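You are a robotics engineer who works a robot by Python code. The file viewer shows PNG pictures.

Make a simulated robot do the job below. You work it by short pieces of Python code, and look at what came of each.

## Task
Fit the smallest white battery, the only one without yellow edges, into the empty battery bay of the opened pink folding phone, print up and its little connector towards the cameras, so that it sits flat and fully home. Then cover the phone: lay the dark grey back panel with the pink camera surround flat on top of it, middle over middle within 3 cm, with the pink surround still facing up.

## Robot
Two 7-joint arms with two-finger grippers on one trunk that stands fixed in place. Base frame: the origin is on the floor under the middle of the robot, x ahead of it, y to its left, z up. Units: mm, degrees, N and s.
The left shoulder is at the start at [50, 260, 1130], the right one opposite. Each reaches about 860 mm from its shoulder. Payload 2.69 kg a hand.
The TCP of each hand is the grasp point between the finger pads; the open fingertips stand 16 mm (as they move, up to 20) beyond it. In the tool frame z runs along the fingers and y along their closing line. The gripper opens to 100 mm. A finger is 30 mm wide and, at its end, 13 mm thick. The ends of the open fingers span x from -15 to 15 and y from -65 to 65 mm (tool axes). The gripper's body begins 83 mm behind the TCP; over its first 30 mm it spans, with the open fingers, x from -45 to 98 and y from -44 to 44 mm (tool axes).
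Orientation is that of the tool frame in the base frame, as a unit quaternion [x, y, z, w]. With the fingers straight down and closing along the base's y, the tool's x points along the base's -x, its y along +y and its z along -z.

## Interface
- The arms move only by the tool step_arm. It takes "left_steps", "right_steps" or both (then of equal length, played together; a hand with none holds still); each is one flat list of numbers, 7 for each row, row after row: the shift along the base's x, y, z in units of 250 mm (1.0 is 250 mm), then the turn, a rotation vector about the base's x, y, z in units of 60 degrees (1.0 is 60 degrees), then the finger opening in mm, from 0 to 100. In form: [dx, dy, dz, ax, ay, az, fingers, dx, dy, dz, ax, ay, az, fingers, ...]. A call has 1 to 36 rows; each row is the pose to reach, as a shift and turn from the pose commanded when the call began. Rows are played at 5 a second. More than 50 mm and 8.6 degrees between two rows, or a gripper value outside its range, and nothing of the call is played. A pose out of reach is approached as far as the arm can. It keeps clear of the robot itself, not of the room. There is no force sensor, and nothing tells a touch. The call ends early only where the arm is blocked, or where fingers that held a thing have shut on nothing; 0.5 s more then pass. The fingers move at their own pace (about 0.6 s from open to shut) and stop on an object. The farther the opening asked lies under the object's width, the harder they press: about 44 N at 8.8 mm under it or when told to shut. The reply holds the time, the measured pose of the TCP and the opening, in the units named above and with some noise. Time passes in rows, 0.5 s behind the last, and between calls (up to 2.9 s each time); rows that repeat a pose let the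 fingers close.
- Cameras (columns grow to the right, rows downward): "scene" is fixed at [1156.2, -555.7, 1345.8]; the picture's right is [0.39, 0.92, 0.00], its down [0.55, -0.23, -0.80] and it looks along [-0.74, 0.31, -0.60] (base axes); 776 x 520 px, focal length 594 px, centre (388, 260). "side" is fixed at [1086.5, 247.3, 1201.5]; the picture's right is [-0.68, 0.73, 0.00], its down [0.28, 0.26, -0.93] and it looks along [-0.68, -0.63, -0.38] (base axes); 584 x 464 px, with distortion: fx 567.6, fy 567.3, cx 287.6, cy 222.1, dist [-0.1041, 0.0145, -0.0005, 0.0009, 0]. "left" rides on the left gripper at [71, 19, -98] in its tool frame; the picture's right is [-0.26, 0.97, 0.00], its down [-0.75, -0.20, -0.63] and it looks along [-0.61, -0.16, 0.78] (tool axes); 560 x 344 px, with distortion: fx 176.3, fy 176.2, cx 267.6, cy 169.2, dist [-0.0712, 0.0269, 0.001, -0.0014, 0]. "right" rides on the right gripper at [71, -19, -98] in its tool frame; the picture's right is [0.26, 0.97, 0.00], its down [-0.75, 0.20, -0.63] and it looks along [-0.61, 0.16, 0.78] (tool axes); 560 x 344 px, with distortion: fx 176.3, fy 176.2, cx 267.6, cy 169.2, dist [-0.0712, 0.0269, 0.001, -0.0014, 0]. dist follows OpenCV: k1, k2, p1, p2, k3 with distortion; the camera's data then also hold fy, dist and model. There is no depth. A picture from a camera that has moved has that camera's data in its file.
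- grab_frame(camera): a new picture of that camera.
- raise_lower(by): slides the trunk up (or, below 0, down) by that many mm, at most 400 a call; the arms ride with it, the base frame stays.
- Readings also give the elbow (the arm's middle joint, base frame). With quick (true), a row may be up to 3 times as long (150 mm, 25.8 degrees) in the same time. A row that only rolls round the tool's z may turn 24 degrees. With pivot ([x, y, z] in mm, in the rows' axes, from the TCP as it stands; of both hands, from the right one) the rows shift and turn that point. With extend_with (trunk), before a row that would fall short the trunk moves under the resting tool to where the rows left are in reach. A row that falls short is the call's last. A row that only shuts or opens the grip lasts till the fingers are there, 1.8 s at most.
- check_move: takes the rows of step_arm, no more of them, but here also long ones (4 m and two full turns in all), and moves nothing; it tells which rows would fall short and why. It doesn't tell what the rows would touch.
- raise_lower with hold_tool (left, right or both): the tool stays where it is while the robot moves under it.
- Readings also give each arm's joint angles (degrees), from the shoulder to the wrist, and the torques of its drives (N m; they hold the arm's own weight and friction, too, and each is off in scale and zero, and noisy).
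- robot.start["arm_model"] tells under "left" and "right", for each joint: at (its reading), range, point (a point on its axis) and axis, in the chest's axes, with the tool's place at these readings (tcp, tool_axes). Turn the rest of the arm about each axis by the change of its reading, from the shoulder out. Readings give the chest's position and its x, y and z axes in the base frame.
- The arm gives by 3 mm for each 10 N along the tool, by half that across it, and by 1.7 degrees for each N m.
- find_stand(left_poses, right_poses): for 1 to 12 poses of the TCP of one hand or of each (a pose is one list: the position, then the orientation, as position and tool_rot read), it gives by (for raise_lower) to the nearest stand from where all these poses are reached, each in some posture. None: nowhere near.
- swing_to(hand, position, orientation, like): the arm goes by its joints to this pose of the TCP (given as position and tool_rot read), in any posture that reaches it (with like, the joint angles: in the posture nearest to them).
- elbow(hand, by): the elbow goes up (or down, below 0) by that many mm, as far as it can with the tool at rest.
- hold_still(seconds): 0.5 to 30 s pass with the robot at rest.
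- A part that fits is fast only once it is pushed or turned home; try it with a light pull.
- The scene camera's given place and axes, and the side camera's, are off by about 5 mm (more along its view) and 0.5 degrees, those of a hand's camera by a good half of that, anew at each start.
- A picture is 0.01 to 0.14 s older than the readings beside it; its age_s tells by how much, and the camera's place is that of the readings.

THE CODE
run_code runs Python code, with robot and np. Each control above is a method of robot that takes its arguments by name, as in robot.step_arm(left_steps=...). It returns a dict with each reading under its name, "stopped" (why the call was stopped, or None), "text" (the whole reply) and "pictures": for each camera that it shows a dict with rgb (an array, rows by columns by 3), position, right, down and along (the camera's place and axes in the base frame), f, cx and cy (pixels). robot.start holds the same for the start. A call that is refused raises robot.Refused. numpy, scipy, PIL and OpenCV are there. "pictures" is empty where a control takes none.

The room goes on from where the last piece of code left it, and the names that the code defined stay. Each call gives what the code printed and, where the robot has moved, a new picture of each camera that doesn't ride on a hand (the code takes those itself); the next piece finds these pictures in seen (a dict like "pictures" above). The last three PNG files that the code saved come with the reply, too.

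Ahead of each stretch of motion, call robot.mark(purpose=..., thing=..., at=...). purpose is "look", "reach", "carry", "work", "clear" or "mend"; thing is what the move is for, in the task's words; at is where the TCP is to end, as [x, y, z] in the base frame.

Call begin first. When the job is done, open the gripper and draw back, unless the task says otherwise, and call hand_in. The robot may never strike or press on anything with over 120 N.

Request:
begin()

```text
The code runs in /workdir/runs/start0.
time_s: 0.0
left_position: [438.1, -78.8, 1081.6]
left_tool_rot: [0.0, 1.0, 0.0, 0.0]
left_width: 99.9
left_joint angles: [108.8, -2.1, -85.8, 75.4, -72.5, 97.9, -100.6]
left_joint torques: [15.27, 3.78, 7.1, -1.21, -0.39, -0.03, 0.25]
left_elbow: [362.9, 228.7, 1238.3]
right_position: [346.3, -410.8, 979.6]
right_tool_rot: [-0.001, 1.0, 0.0, 0.0]
right_width: 100.0
right_joint angles: [36.7, 84.1, -23.5, 124.7, 93.7, -103.6, 38.1]
right_joint torques: [6.65, 9.85, 6.65, -0.16, -0.04, 0.02, 0.0]
right_elbow: [90.9, -589.4, 1107.9]
trunk travel left (down, up): [-188.0, 134.0]
chest position: [-0.6, -0.2, 1130.1]
chest axes: [[1.0, -0.0002, 0.0], [0.0002, 1.0, 0.0], [0.0, 0.0, 1.0]]
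at 0 s; pictures: scene, side
```

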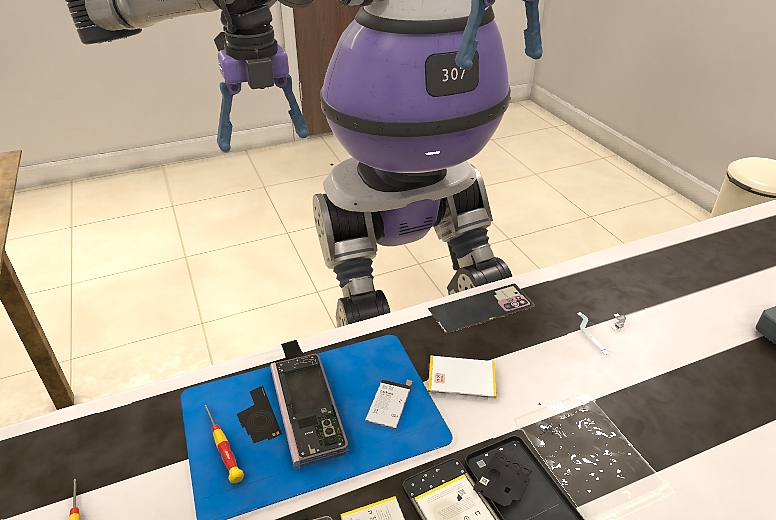

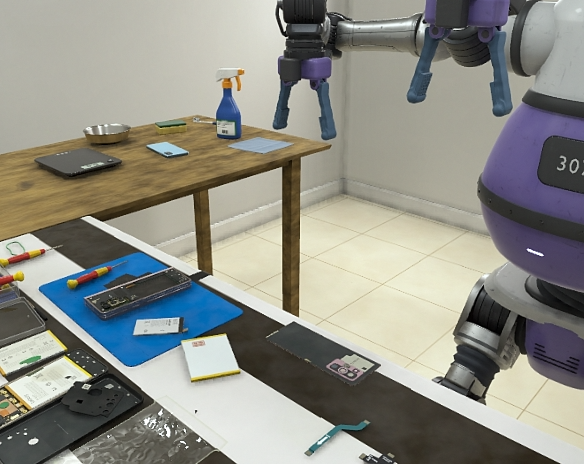

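```python
import cv2
from PIL import Image
print(robot.start.keys())
print(robot.start['arm_model'])
P={}
for c in ['scene','side','left','right']:
    r=robot.grab_frame(camera=c)
    P[c]=r['pictures'][c]
    print(c,{k:v for k,v in P[c].items() if k!='rgb'})
def crop(p,box,s,name):
    im=Image.fromarray(p['rgb'] if isinstance(p,dict) else p).crop(box)
    im=im.resize((im.width*s,im.height*s),Image.BICUBIC); im.save(name)
crop(P['scene'],(250,320,450,490),6,'a.png')
crop(P['side'],(60,240,260,400),6,'b.png')
Image.fromarray(np.vstack([P['left']['rgb'],P['right']['rgb']])).resize((1120,1376),Image.BICUBIC).save('c.png')
```

```text
dict_keys(['stopped', 'text', 'time_s', 'left_position', 'left_tool_rot', 'left_width', 'left_joint angles', 'left_joint torques', 'left_elbow', 'right_position', 'right_tool_rot', 'right_width', 'right_joint angles', 'right_joint torques', 'right_elbow', 'trunk travel left (down, up)', 'chest position', 'chest axes', 'pictures', 'arm_model'])
{'left': {'at': [108.76, -2.07, -85.8, 75.43, -72.55, 97.87, -100.6], 'range': [[-66.0, 170.0], [-23.0, 147.0], [-147.0, 147.0], [2.0, 144.0], [-164.0, 164.0], [-115.0, 115.0], [-172.0, 172.0]], 'point': [[50.0, 191.4, 0.0], [50.0, 260.0, 0.0], [143.7, 256.4, 31.8], [361.1, 228.2, 107.2], [398.4, 132.8, 127.2], [438.0, -79.1, 156.9], [438.0, -79.1, 101.9]], 'axis': [[0.0, -1.0, 0.0], [-0.3217, 0.0, 0.9469], [-0.9462, 0.0361, -0.3215], [0.3183, -0.0732, -0.9452], [-0.1822, 0.9737, -0.1368], [0.9829, 0.1839, -0.0005], [0.0005, -0.0001, 1.0]], 'slides': [False, False, False, False, False, False, False], 'tcp': [437.9, -79.1, -48.1], 'tool_axes': [[-1.0, 0.0, 0.0005], [0.0, 1.0, 0.0001], [-0.0005, 0.0001, -1.0]]}, 'right': {'at': [36.66, 84.08, -23.5, 124.67, 93.68, -103.63, 38.08], 'range': [[-66.0, 170.0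], [-23.0, 147.0], [-147.0, 147.0], [2.0, 144.0], [-164.0, 164.0], [-115.0, 115.0], [-172.0, 172.0]], 'point': [[50.0, -191.4, 0.0], [50.0, -260.0, 0.0], [56.1, -358.5, -8.2], [89.8, -587.4, -22.7], [180.2, -541.9, 2.7], [346.6, -411.4, 54.0], [346.6, -411.4, -1.0]], 'axis': [[0.0, -1.0, 0.0], [-0.8022, 0.0, -0.5971], [0.0616, -0.9947, -0.0828], [-0.2248, -0.0946, 0.9698], [0.7647, 0.5997, 0.2357], [0.6171, -0.7869, 0.0001], [0.0001, 0.0, -1.0]], 'slides': [False, False, False, False, False, False, False], 'tcp': [346.6, -411.4, -151.0], 'tool_axes': [[-1.0, -0.0004, -0.0001], [-0.0004, 1.0, 0.0], [0.0001, 0.0, -1.0]]}}
scene {'position': array([1156.2, -555.7, 1345.8]), 'right': array([0.3917, 0.9201, 0.    ]), 'down': array([ 0.5493, -0.2338, -0.8023]), 'along': array([-0.7382,  0.3142, -0.5969]), 'f': 594.0, 'cx': 388.0, 'cy': 260.0, 'age_s': 0.103}
side {'position': array([1086.5,  247.3, 1201.5]), 'right': array([-0.6795,  0.7337,  0.    ]), 'down': array([ 0.2758,  0.2554, -0.9267]), 'along': array([-0.6799, -0.6296, -0.3759]), 'f': 567.6, 'cx': 287.6, 'cy': 222.1, 'fy': 567.3, 'dist': array([-0.1041,  0.0145, -0.0005,  0.0009,  0.    ]), 'model': 'radial', 'age_s': 0.061}
left {'position': array([ 367.1,  -59.8, 1180.3]), 'right': array([ 2.595e-01,  9.657e-01, -8.000e-04]), 'down': array([ 0.7505, -0.2012,  0.6296]), 'along': array([ 0.6078, -0.164 , -0.7769]), 'f': 176.3, 'cx': 267.6, 'cy': 169.2, 'fy': 176.2, 'dist': array([-0.0712,  0.0269,  0.001 , -0.0014,  0.    ]), 'model': 'radial', 'age_s': 0.029}
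right {'position': array([ 274.9, -431.2, 1076.5]), 'right': array([-2.568e-01,  9.664e-01, -2.000e-04]), 'down': array([0.75  , 0.1995, 0.6307]), 'along': array([ 0.6095,  0.1618, -0.7761]), 'f': 176.3, 'cx': 267.6, 'cy': 169.2, 'fy': 176.2, 'dist': array([-0.0712,  0.0269,  0.001 , -0.0014,  0.    ]), 'model': 'radial', 'age_s': 0.027}
at 0 s; pictures: a.png, b.png, c.png
```

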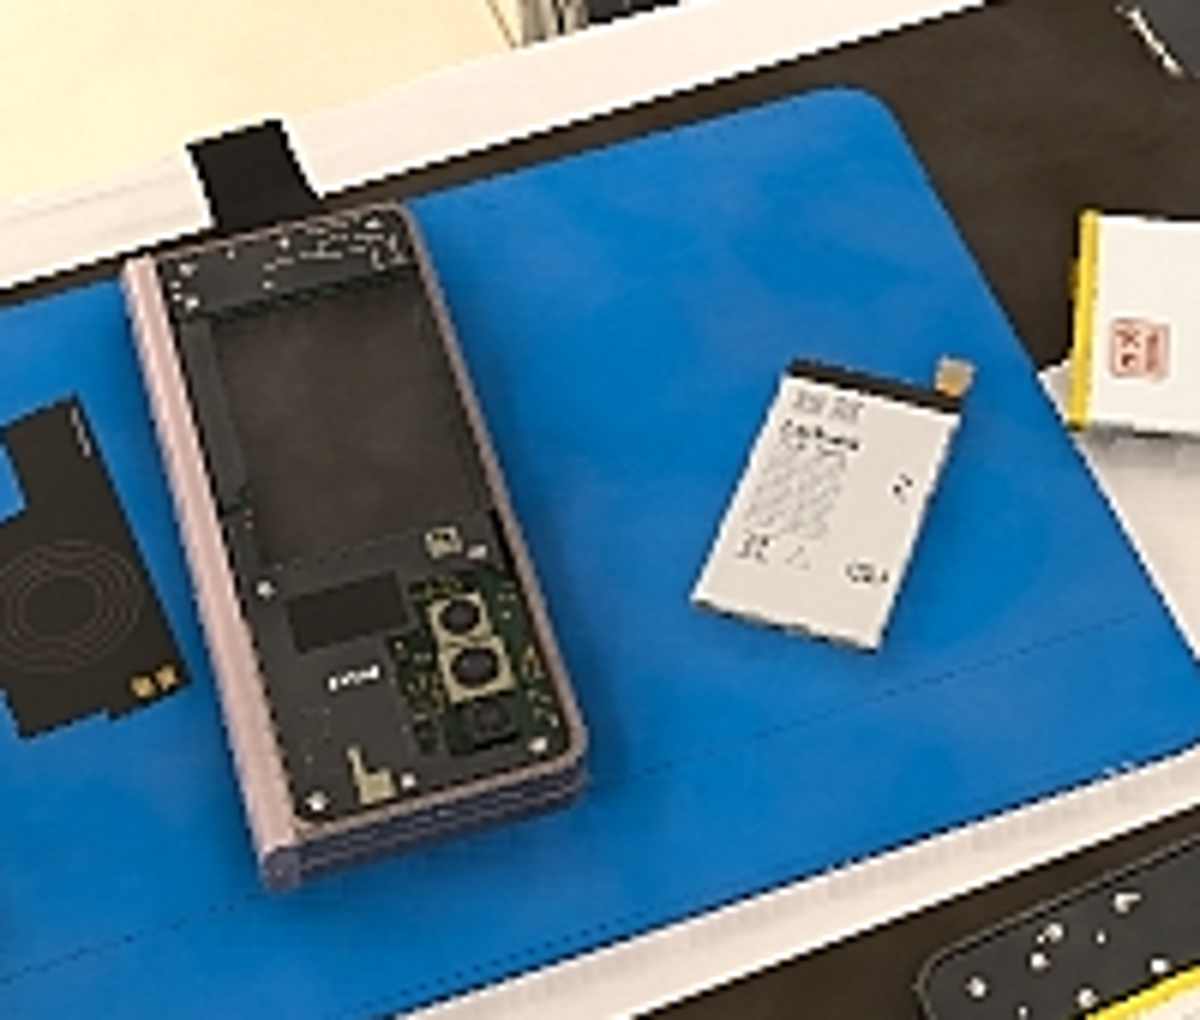

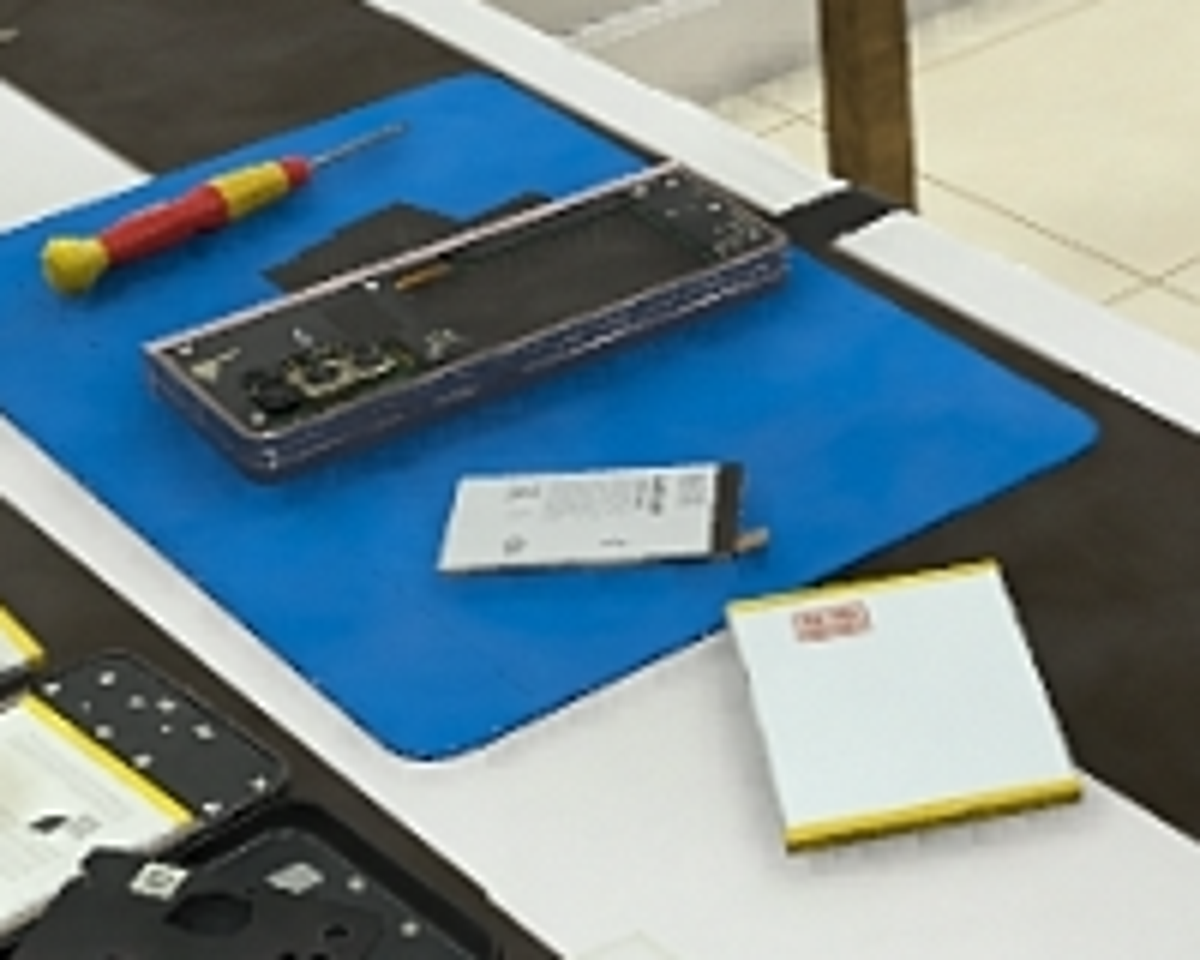

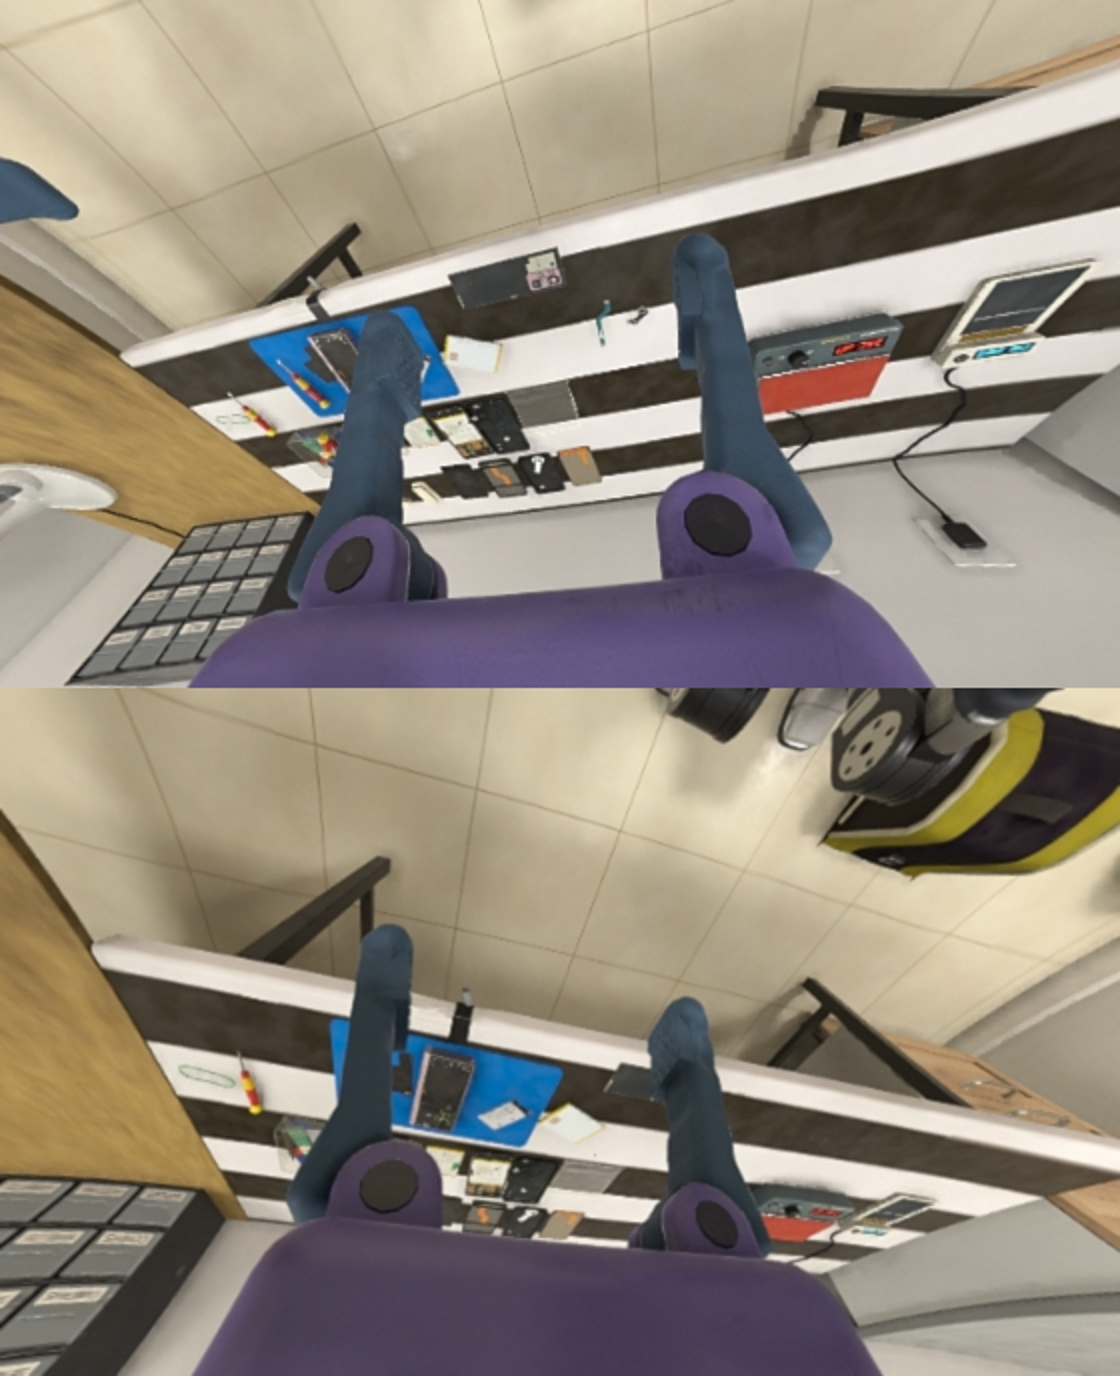

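```python
from scipy.spatial.transform import Rotation as Rot
def KD(p):
    K=np.array([[p['f'],0,p['cx']],[0,p.get('fy',p['f']),p['cy']],[0,0,1.]])
    D=np.array(p.get('dist',np.zeros(5)),float)
    return K,D
def Rm(p):
    R=np.array([p['right'],p['down'],p['along']],float)
    u,s,vt=np.linalg.svd(R); return u@vt
def ray(p,uv):
    K,D=KD(p)
    n=cv2.undistortPointsIter(np.array([[uv]],float),K,D,None,None,(3,100,1e-9))[0,0]
    d=Rm(p).T@np.array([n[0],n[1],1]); return np.array(p['position'],float),d/np.linalg.norm(d)
def onz(p,uv,z):
    o,d=ray(p,uv); return o+d*(z-o[2])/d[2]
def proj(p,X):
    K,D=KD(p); X=np.atleast_2d(X).astype(float)
    Xc=(X-p['position'])@Rm(p).T
    return cv2.projectPoints(Xc,np.zeros(3),np.zeros(3),K,D)[0][:,0]
def tri(obs):
    A=np.zeros((3,3));b=np.zeros(3)
    rs=[ray(p,uv) for p,uv in obs]
    for o,d in rs:
        M=np.eye(3)-np.outer(d,d);A+=M;b+=M@o
    X=np.linalg.solve(A,b)
    return X,[np.linalg.norm(np.cross(X-o,d)) for o,d in rs]
def avg(c,n=8):
    ps=[robot.grab_frame(camera=c)['pictures'][c] for i in range(n)]
    p=dict(ps[-1]); p['rgb']=np.mean([q['rgb'].astype(float) for q in ps],0).round().astype(np.uint8)
    for k in ['position','right','down','along']: p[k]=np.mean([q[k] for q in ps],0)
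    return p
for c in ['scene','side','left','right']: P[c]=avg(c)
P0=dict(P)
np.set_printoptions(precision=2,suppress=True)
def un(box,s,uv): return (box[0]+(uv[0]+.5)/s-.5, box[1]+(uv[1]+.5)/s-.5)
A=lambda uv:un((250,320),6,uv); B=lambda uv:un((60,240),6,uv)
pairs={'bat BL':((693,598),(461,477)),'bat BR':((878,646),(440,570)),'bat TR':((963,400),(733,552)),'bat TL':((792,360),(742,463)),
'conn':((955,374),(752,540)),'ph cam hinge':((262,850),(145,347)),'ph bottom hinge':((130,262),(680,160)),'screw':((538,745),(258,418)),'screw2':((316,800),(186,348)),'screw3':((266,587),(372,285)),
'ybat1':((1085,212),(995,562)),'ybat2':((1070,425),(727,605))}
for k,(a,b) in pairs.items(): print(k,*tri([(P['scene'],A(a)),(P['side'],B(b))]))
crop(P['scene'],(410,260,560,360),8,'a.png')
crop(P['side'],(250,305,400,405),8,'b.png')
crop(P['left'],(200,100,320,190),10,'c.png')
```

```text
bat BL [ 716.55 -399.21  758.35] [np.float64(0.9709548535853781), np.float64(0.9709548535854807)]
bat BR [ 742.04 -369.21  757.49] [np.float64(0.5445621446990254), np.float64(0.5445621446990397)]
bat TR [ 689.15 -326.11  756.69] [np.float64(0.9362377825181188), np.float64(0.936237782518188)]
bat TL [ 663.94 -355.66  757.06] [np.float64(1.3836765776634208), np.float64(1.3836765776633508)]
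conn [ 683.59 -325.35  758.22] [np.float64(0.48129396843301925), np.float64(0.481293968433328)]
ph cam hinge [ 747.02 -497.02  768.93] [np.float64(0.8887829401157386), np.float64(0.888782940115616)]
ph bottom hinge [ 588.09 -482.55  768.36] [np.float64(2.70105622746385), np.float64(2.7010562274638237)]
screw [ 745.99 -442.2   770.01] [np.float64(0.9234536358374738), np.float64(0.9234536358375113)]
screw2 [ 741.8  -484.9   771.11] [np.float64(1.0802126320954926), np.float64(1.0802126320954508)]
screw3 [ 689.68 -479.87  770.72] [np.float64(1.1472107563617135), np.float64(1.14721075636165)]
ybat1 [ 649.69 -277.26  757.15] [np.float64(0.9219052601086893), np.float64(0.9219052601086222)]
ybat2 [ 704.75 -308.21  757.44] [np.float64(1.1538388755327675), np.float64(1.1538388755329974)]
at 0 s; pictures: a.png, b.png, c.png
```

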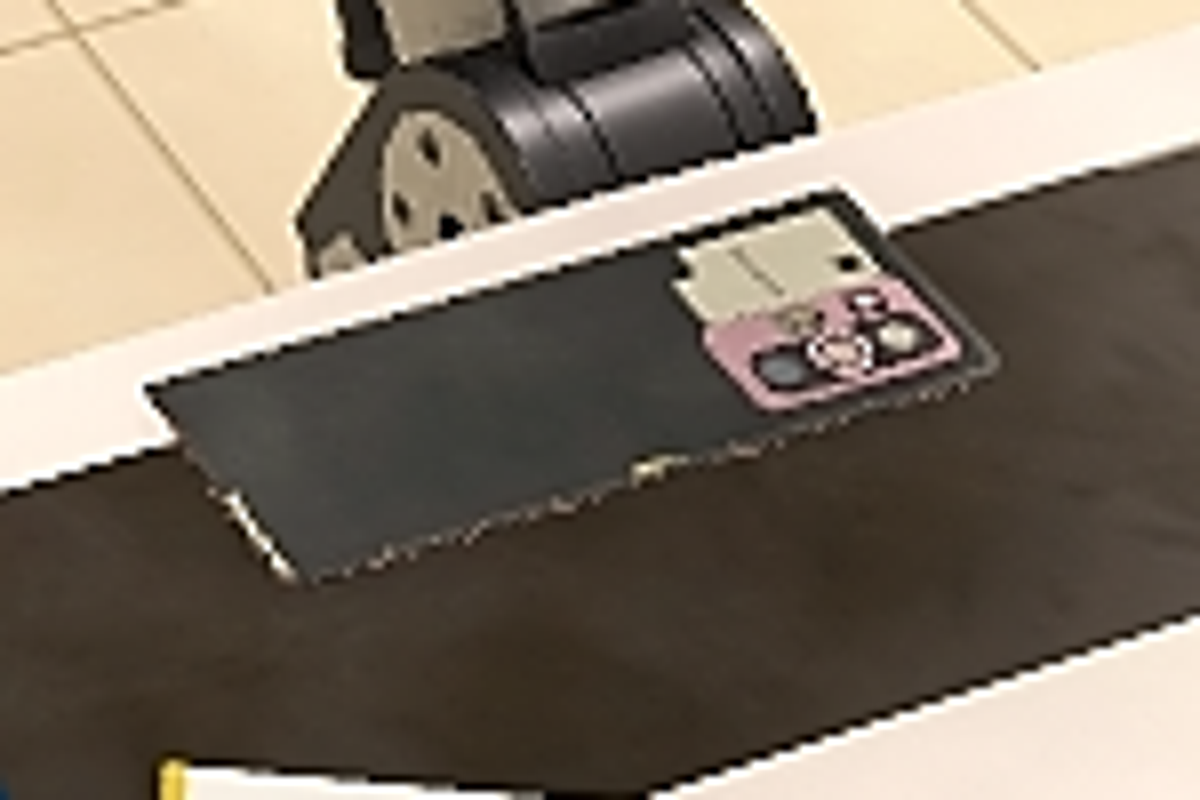

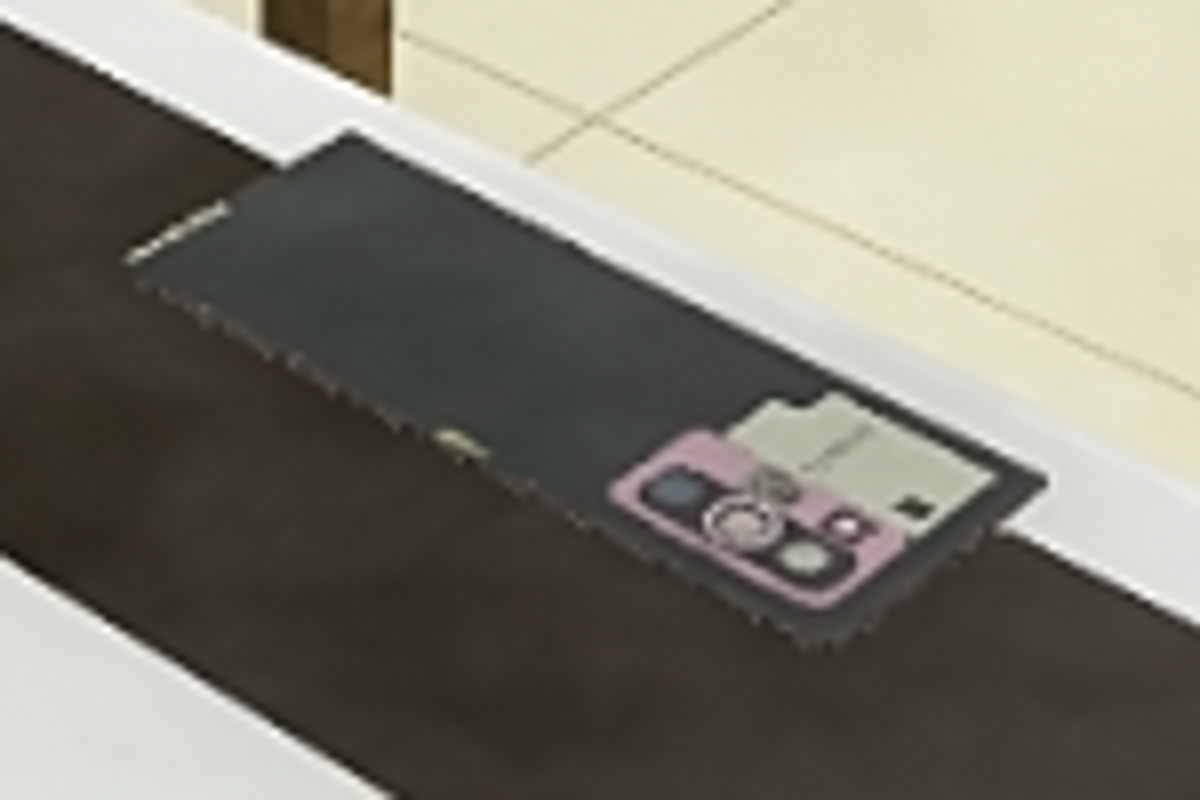

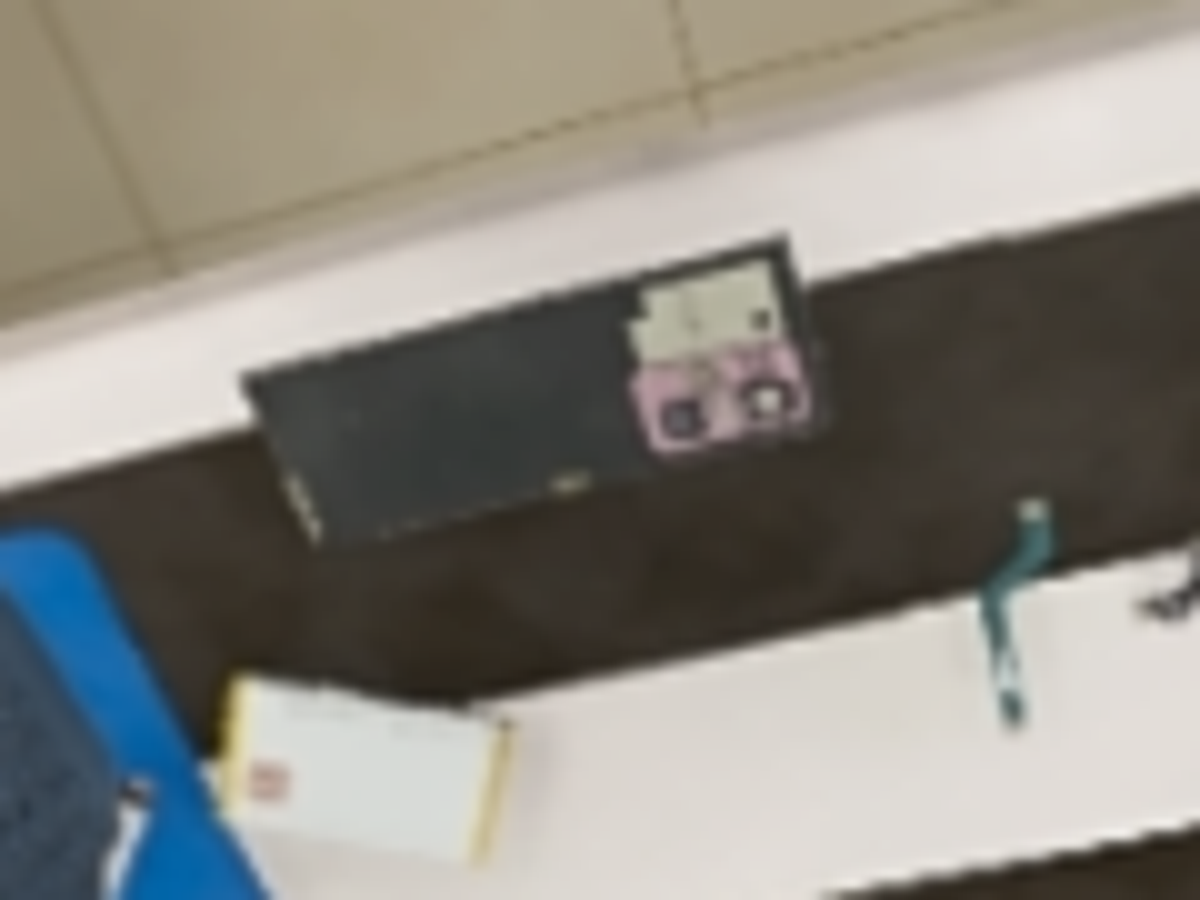

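```python
A2=lambda uv:un((410,260),8,uv); B2=lambda uv:un((250,305),8,uv); C2=lambda uv:un((200,100),10,uv)
pp={'p1':((143,386),(350,130),(240,375)),'p2':((835,187),(1050,480),(785,232)),'p3':((297,585),(122,266),(320,548)),'lens':((897,335),(805,556),(766,402)),'lens2':((785,370),(678,490),(683,417)),'sq':((848,263),(913,508),(761,319)),'gold':((655,467),(460,441),(569,484))}
for k,(a,b,c) in pp.items():
    print(k,*tri([(P['scene'],A2(a)),(P['side'],B2(b))]))
    print('   ',*tri([(P['scene'],A2(a)),(P['side'],B2(b)),(P['left'],C2(c))]))
def ortho(p,x0,x1,y0,y1,z,s,grid=10):
    # picture: up = +x, left = +y
    H=int((x1-x0)*s);W=int((y1-y0)*s)
    xx,yy=np.meshgrid(x1-(np.arange(H)+.5)/s,y1-(np.arange(W)+.5)/s,indexing='ij')
    X=np.stack([xx,yy,np.full_like(xx,z)],-1).reshape(-1,3)
    Xc=(X-p['position'])@Rm(p).T
    K,D=KD(p); a=Xc[:,0]/Xc[:,2]; b=Xc[:,1]/Xc[:,2]; r2=a*a+b*b
    rad=1+D[0]*r2+D[1]*r2**2+D[4]*r2**3
    u=(a*rad+2*D[2]*a*b+D[3]*(r2+2*a*a))*K[0,0]+K[0,2]; v=(b*rad+D[2]*(r2+2*b*b)+2*D[3]*a*b)*K[1,1]+K[1,2]
    im=cv2.remap(p['rgb'],u.reshape(H,W).astype(np.float32),v.reshape(H,W).astype(np.float32),cv2.INTER_CUBIC)
    if grid:
        for x in range(int(np.ceil(x0/grid))*grid,int(x1),grid):
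            r=int((x1-x)*s); cv2.line(im,(0,r),(10,r),(255,0,0),1); cv2.putText(im,str(x),(12,r+4),0,.35,(255,0,0),1)
        for y in range(int(np.ceil(y0/grid))*grid,int(y1),grid):
            c=int((y1-y)*s); cv2.line(im,(c,0),(c,10),(255,0,0),1); cv2.putText(im,str(y),(c-14,22),0,.35,(255,0,0),1)
    return im
Image.fromarray(ortho(P['scene'],470,860,-620,-40,753,2,20)).save('a.png')
Image.fromarray(np.hstack([ortho(P[c],570,770,-510,-410,770,4.5) for c in ['scene','side','right']])).save('b.png')
```

```text
p1 [ 554.43 -234.93  751.75] [np.float64(1.3491365504382191), np.float64(1.349136550437823)]
    [ 557.88 -234.99  754.66] [np.float64(1.9224578596118358), np.float64(3.0435092814406004), np.float64(2.1980808223947252)]
p2 [553.26 -80.24 749.68] [np.float64(0.7803773214294957), np.float64(0.7803773214294635)]
    [557.01 -81.67 752.77] [np.float64(1.2323380172573382), np.float64(3.523936806619525), np.float64(2.9141278207664474)]
p3 [ 614.95 -233.77  752.33] [np.float64(1.049581079618581), np.float64(1.0495810796186353)]
    [ 617.11 -234.56  754.67] [np.float64(1.1554795906123447), np.float64(2.7353841316578245), np.float64(2.325143089051157)]
lens [599.   -96.06 752.09] [np.float64(0.6900915526849456), np.float64(0.6900915526848459)]
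    [602.66 -97.55 755.45] [np.float64(1.2271516357565835), np.float64(3.7266749680512614), np.float64(3.171922015643517)]
lens2 [ 599.55 -121.53  752.49] [np.float64(0.7889395993492735), np.float64(0.7889395993494152)]
    [ 602.25 -122.09  754.94] [np.float64(1.3643665557635938), np.float64(2.4665497870487023), np.float64(1.9441704797851407)]
sq [575.61 -91.76 750.72] [np.float64(0.7062865828709969), np.float64(0.7062865828709272)]
    [579.09 -93.23 753.75] [np.float64(1.0680413010078555), np.float64(3.5045660293063747), np.float64(2.9791210045857106)]
gold [ 612.2  -157.51  751.23] [np.float64(0.8837543559429667), np.float64(0.8837543559430651)]
    [ 615.09 -158.36  754.05] [np.float64(1.265334671550562), np.float64(3.0311086292894984), np.float64(2.482696927163961)]
at 0 s; pictures: a.png, b.png
```

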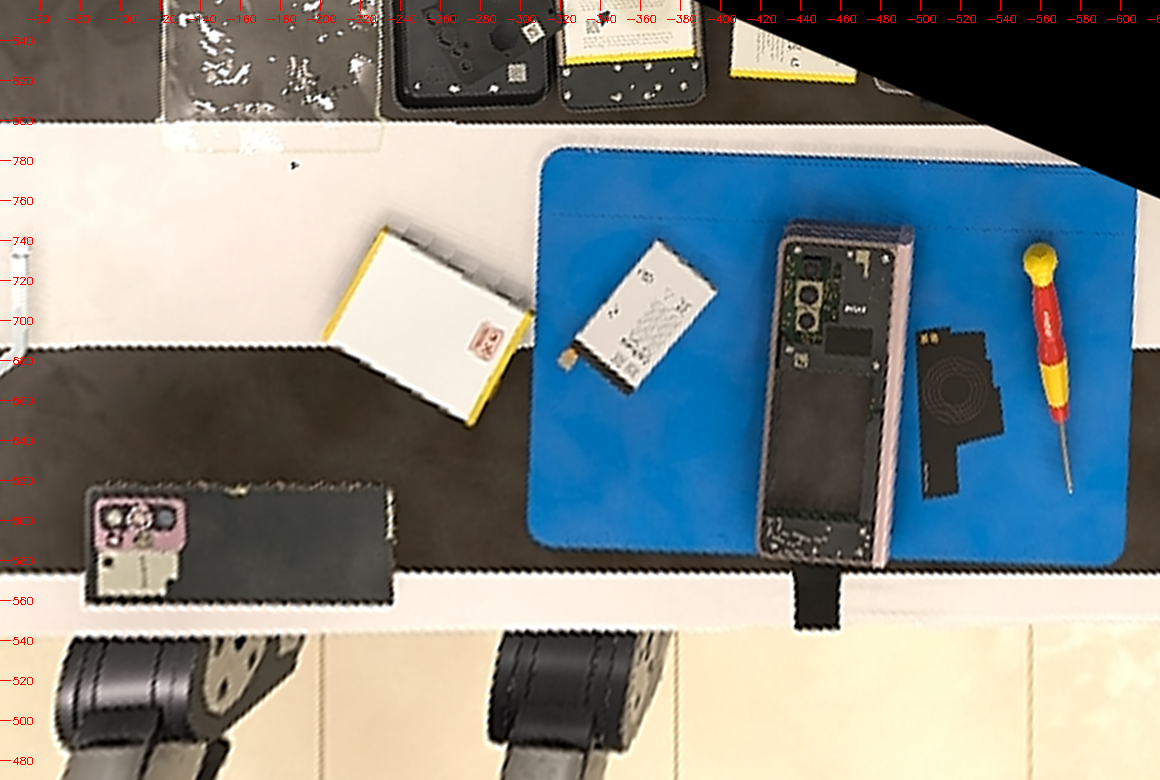

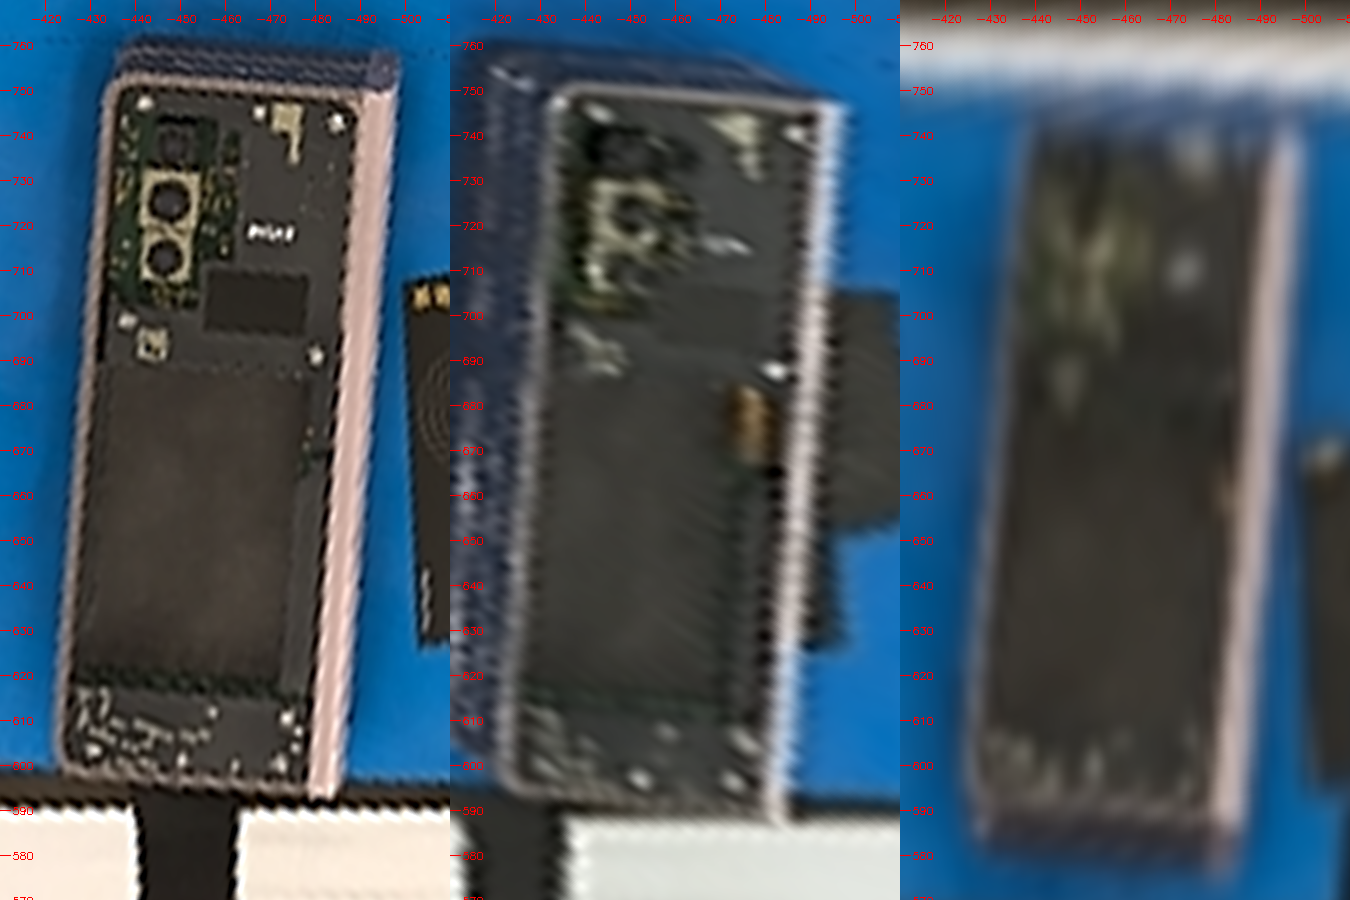

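```python
def zoom(p,box,s):
    im=Image.fromarray(p['rgb'] if isinstance(p,dict) else p).crop(box)
    return np.array(im.resize((int(im.width*s),int(im.height*s)),Image.BICUBIC))
Image.fromarray(np.hstack([zoom(P['scene'],(205,40,315,160),6),zoom(P['side'],(400,0,520,120),6)])).save('a.png')
Image.fromarray(zoom(P['right'],(130,100,410,300),5)).save('b.png')
Image.fromarray(zoom(P['left'],(140,100,420,320),5)).save('c.png')
AM=robot.start['arm_model']
def fk(side,q,chest=np.array([0,0,1130.])):
    m=AM[side]; T=np.eye(4); pts=[]
    for i in range(7):
        a=np.array(m['axis'][i]);a/=np.linalg.norm(a);p=np.array(m['point'][i])
        pts.append((T@np.r_[p,1])[:3]+chest)
        R=Rot.from_rotvec(a*np.radians(q[i]-m['at'][i])).as_matrix()
        M=np.eye(4);M[:3,:3]=R;M[:3,3]=p-R@p;T=T@M
    return (T@np.r_[m['tcp'],1])[:3]+chest,T[:3,:3]@np.array(m['tool_axes']).T,np.array(pts)
for e in [2,5,10,15,20,25,30,40,50]:
    q=np.array(AM['right']['at']);q[3]=e
    pts=fk('right',q)[2]; print(e,np.linalg.norm(pts[5]-pts[1]))
R0=Rot.from_quat([0,1,0,0])
def ori(yaw,lean=0,roll=0):
    # lean>0: wrist goes towards tool +x (camera side)
    return Rot.from_euler('z',yaw,degrees=True)*R0*Rot.from_euler('y',-lean,degrees=True)*Rot.from_euler('x',roll,degrees=True)
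print(ori(0,10).apply([0,0,-1]))
def pose(p,R): return [float(v) for v in np.r_[p,R.as_quat()]]
for yaw,lean in [(140.6,0),(140.6,-5),(-39.4,5),(50.6,0),(50.6,10),(50.6,20),(-129.4,-20)]:
    for p,y in [([703,-362,774],yaw),([651,-453,788],yaw-145)]:
        r=robot.find_stand(right_poses=[pose(p,ori(y,lean))]); print(yaw,lean,p,r['text'])
```

```text
2 650.5910233641057
5 651.1188257426331
10 651.0070341442138
15 649.656303945321
20 647.0692081544096
25 643.2506749776003
30 638.2079785128889
40 624.4908347898022
50 606.0222563123733
[-0.17  0.    0.98]
140.6 0 [703, -362, 774] by: None
140.6 0 [651, -453, 788] by: None
140.6 -5 [703, -362, 774] by: None
140.6 -5 [651, -453, 788] by: None
-39.4 5 [703, -362, 774] by: None
-39.4 5 [651, -453, 788] by: None
50.6 0 [703, -362, 774] by: None
50.6 0 [651, -453, 788] by: None
50.6 10 [703, -362, 774] by: None
50.6 10 [651, -453, 788] by: None
50.6 20 [703, -362, 774] by: None
50.6 20 [651, -453, 788] by: None
-129.4 -20 [703, -362, 774] by: None
-129.4 -20 [651, -453, 788] by: None
at 0 s; pictures: scene, side, a.png, b.png, c.png
```

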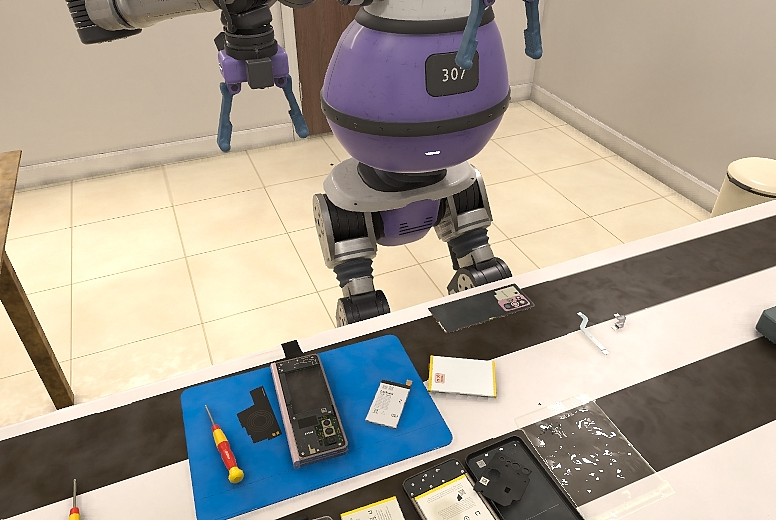

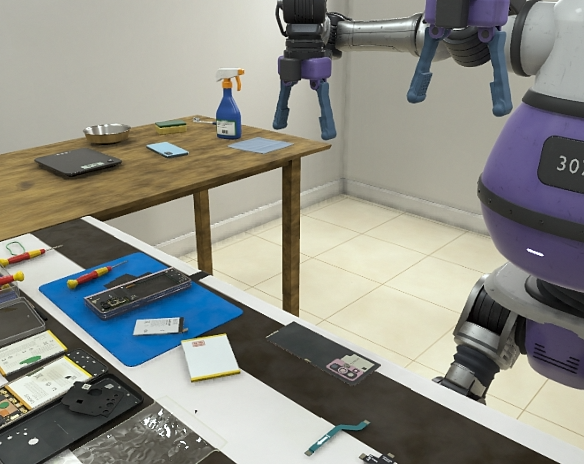

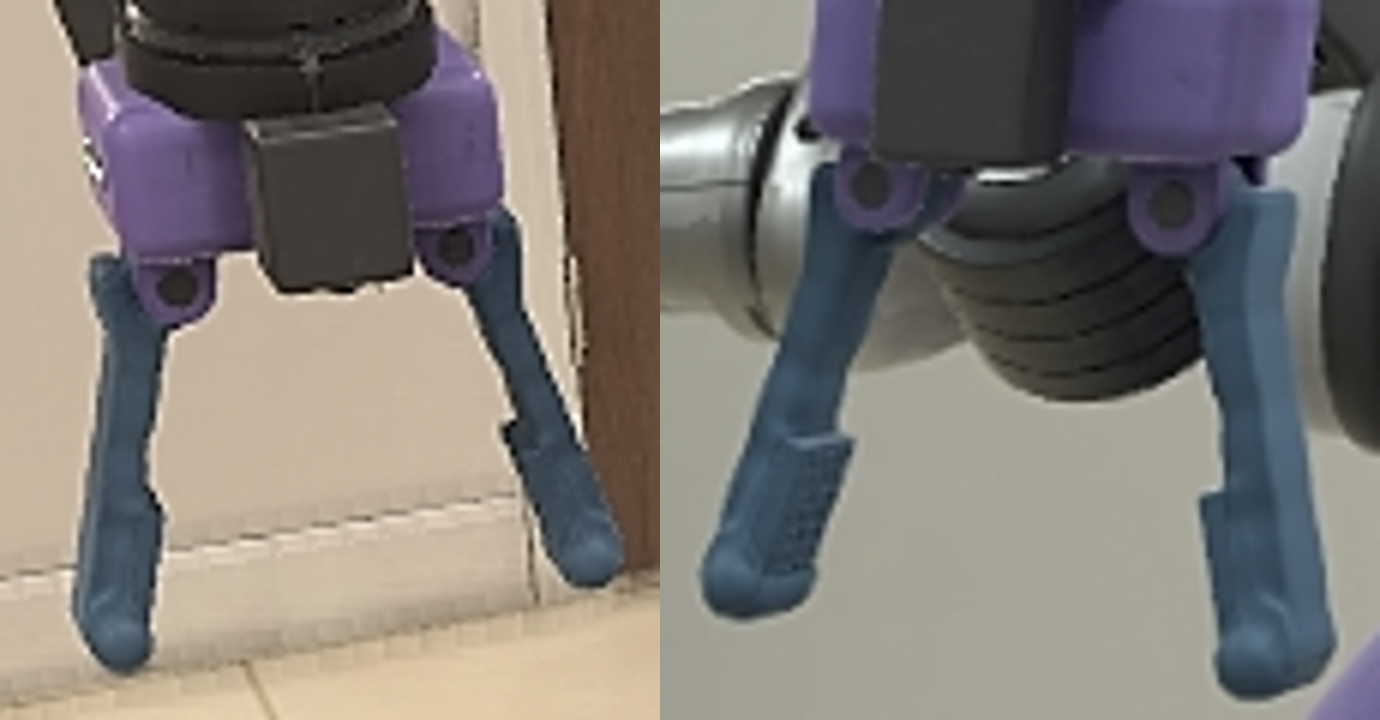

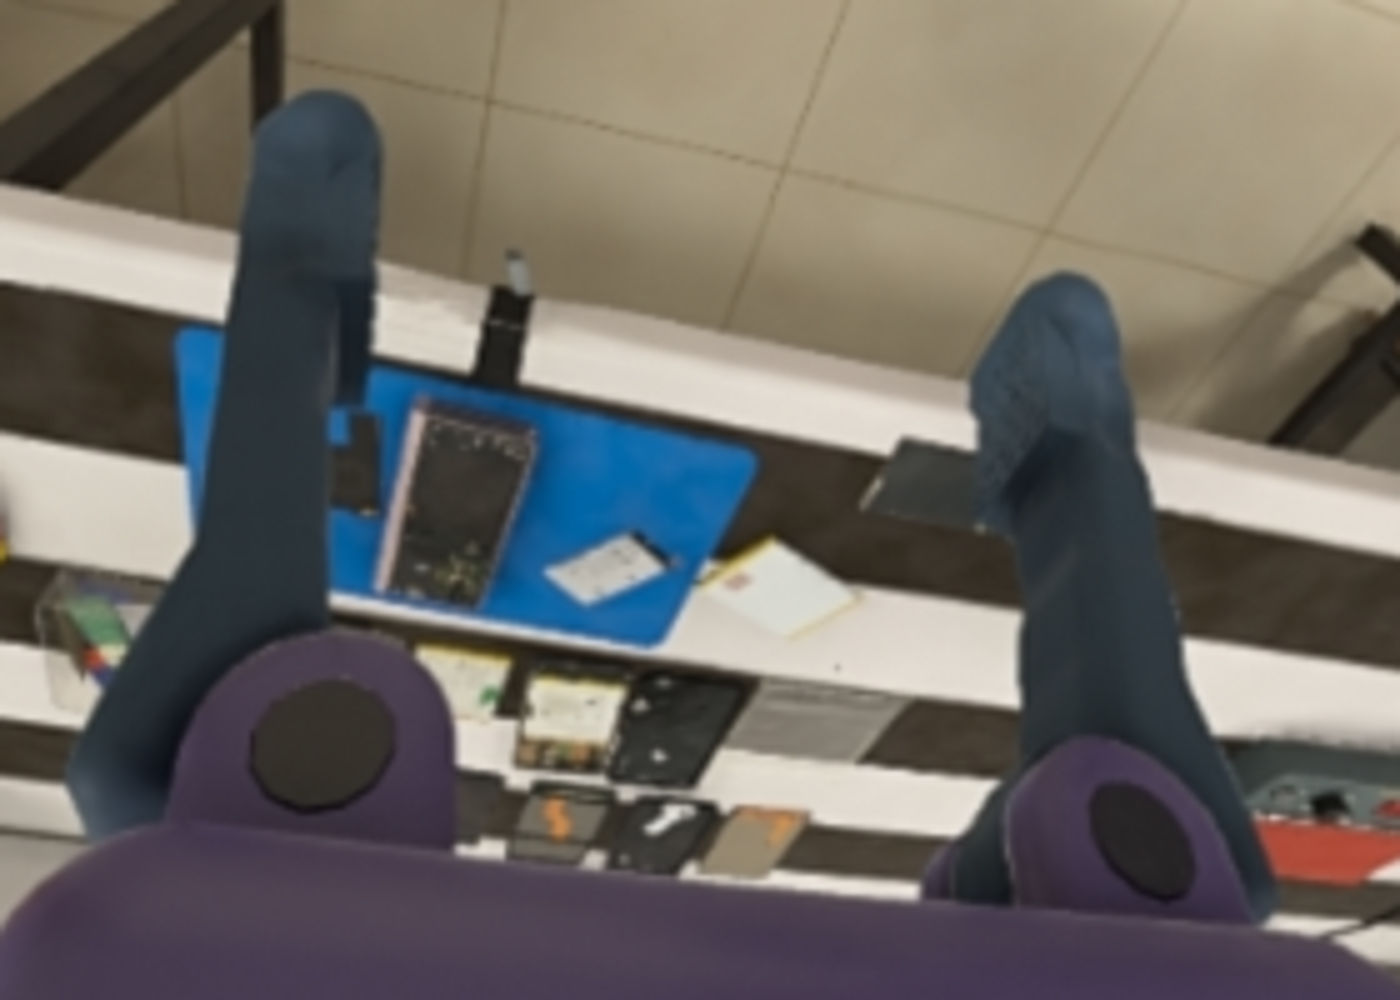

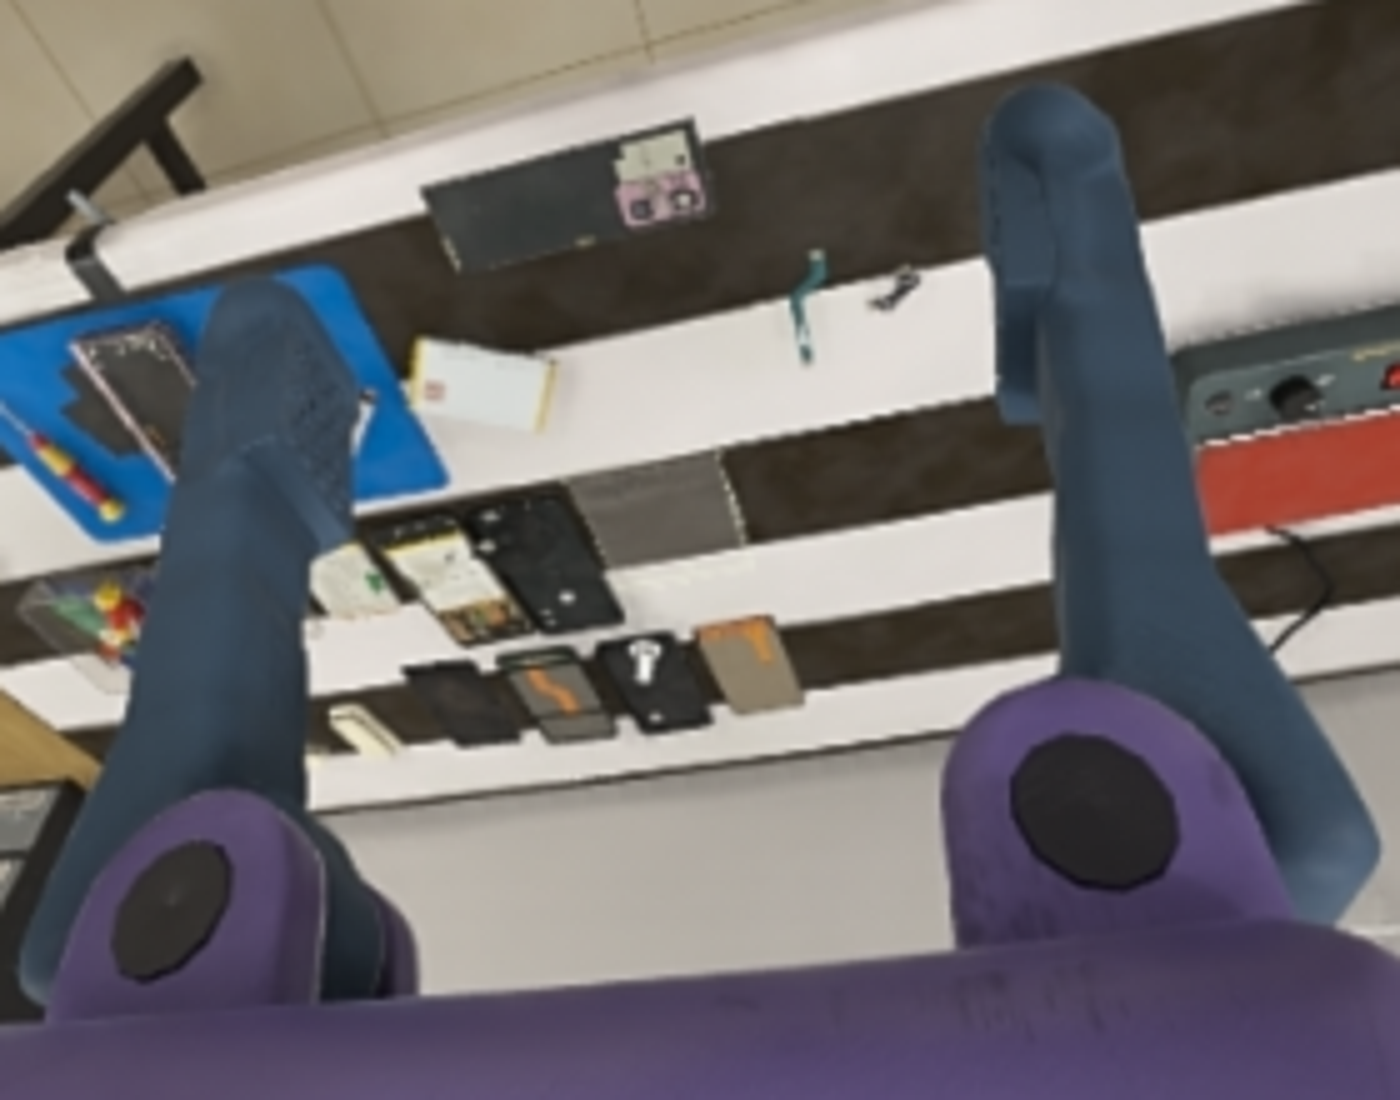

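```python
print(robot.find_stand(right_poses=[pose([346,-410,980],ori(0))])['text'])
for x in [500,550,580,600,620,640,660]:
    print(x,[robot.find_stand(right_poses=[pose([x,-362,775],ori(0,l))])['text'] for l in [0,10,20,30]])
for x in [680,703,730]:
    print(x,[robot.find_stand(right_poses=[pose([x,-362,775],ori(0,l))])['text'] for l in [10,15,20,30,40]])
p0=np.array(robot.start['right_position'])
r=robot.check_move(right_steps=list((np.array([703,-362,900])-p0)/250)+[0,0,0,60]); print(r['text'])
r=robot.check_move(right_steps=list((np.array([651,-453,920])-p0)/250)+[0,0,0,60]); print(r['text'])
r=robot.check_move(right_steps=list((np.array([651,-453,790])-p0)/250)+[0,0,0,60]); print(r['text'])
```

```text
by: 0.0
500 ['by: 0.0', 'by: 0.0', 'by: 0.0', 'by: 0.0']
550 ['by: -100.0', 'by: 0.0', 'by: 0.0', 'by: 0.0']
580 ['by: -100.0', 'by: -100.0', 'by: 0.0', 'by: 0.0']
600 ['by: -100.0', 'by: -100.0', 'by: 0.0', 'by: 0.0']
620 ['by: -100.0', 'by: -100.0', 'by: -100.0', 'by: 0.0']
640 ['by: -100.0', 'by: -100.0', 'by: -100.0', 'by: -100.0']
660 ['by: None', 'by: -100.0', 'by: -100.0', 'by: -100.0']
680 ['by: -100.0', 'by: -100.0', 'by: -100.0', 'by: -100.0', 'by: -100.0']
703 ['by: None', 'by: -100.0', 'by: -100.0', 'by: -100.0', 'by: -100.0']
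730 ['by: None', 'by: None', 'by: None', 'by: -100.0', 'by: -100.0']
right hand would fall short: row 1 (row 1: the arm is stretched; short by 11.0 mm and 0.0 degrees; no clear posture reaches the last pose from here; it does with the tool turned by [0.0, -30.0, 0.0] degrees about the base axes; with extend_with the robot looks for a place from which the rows are in reach)
every row is in reach
every row is in reach
at 0 s; pictures: scene, side
```

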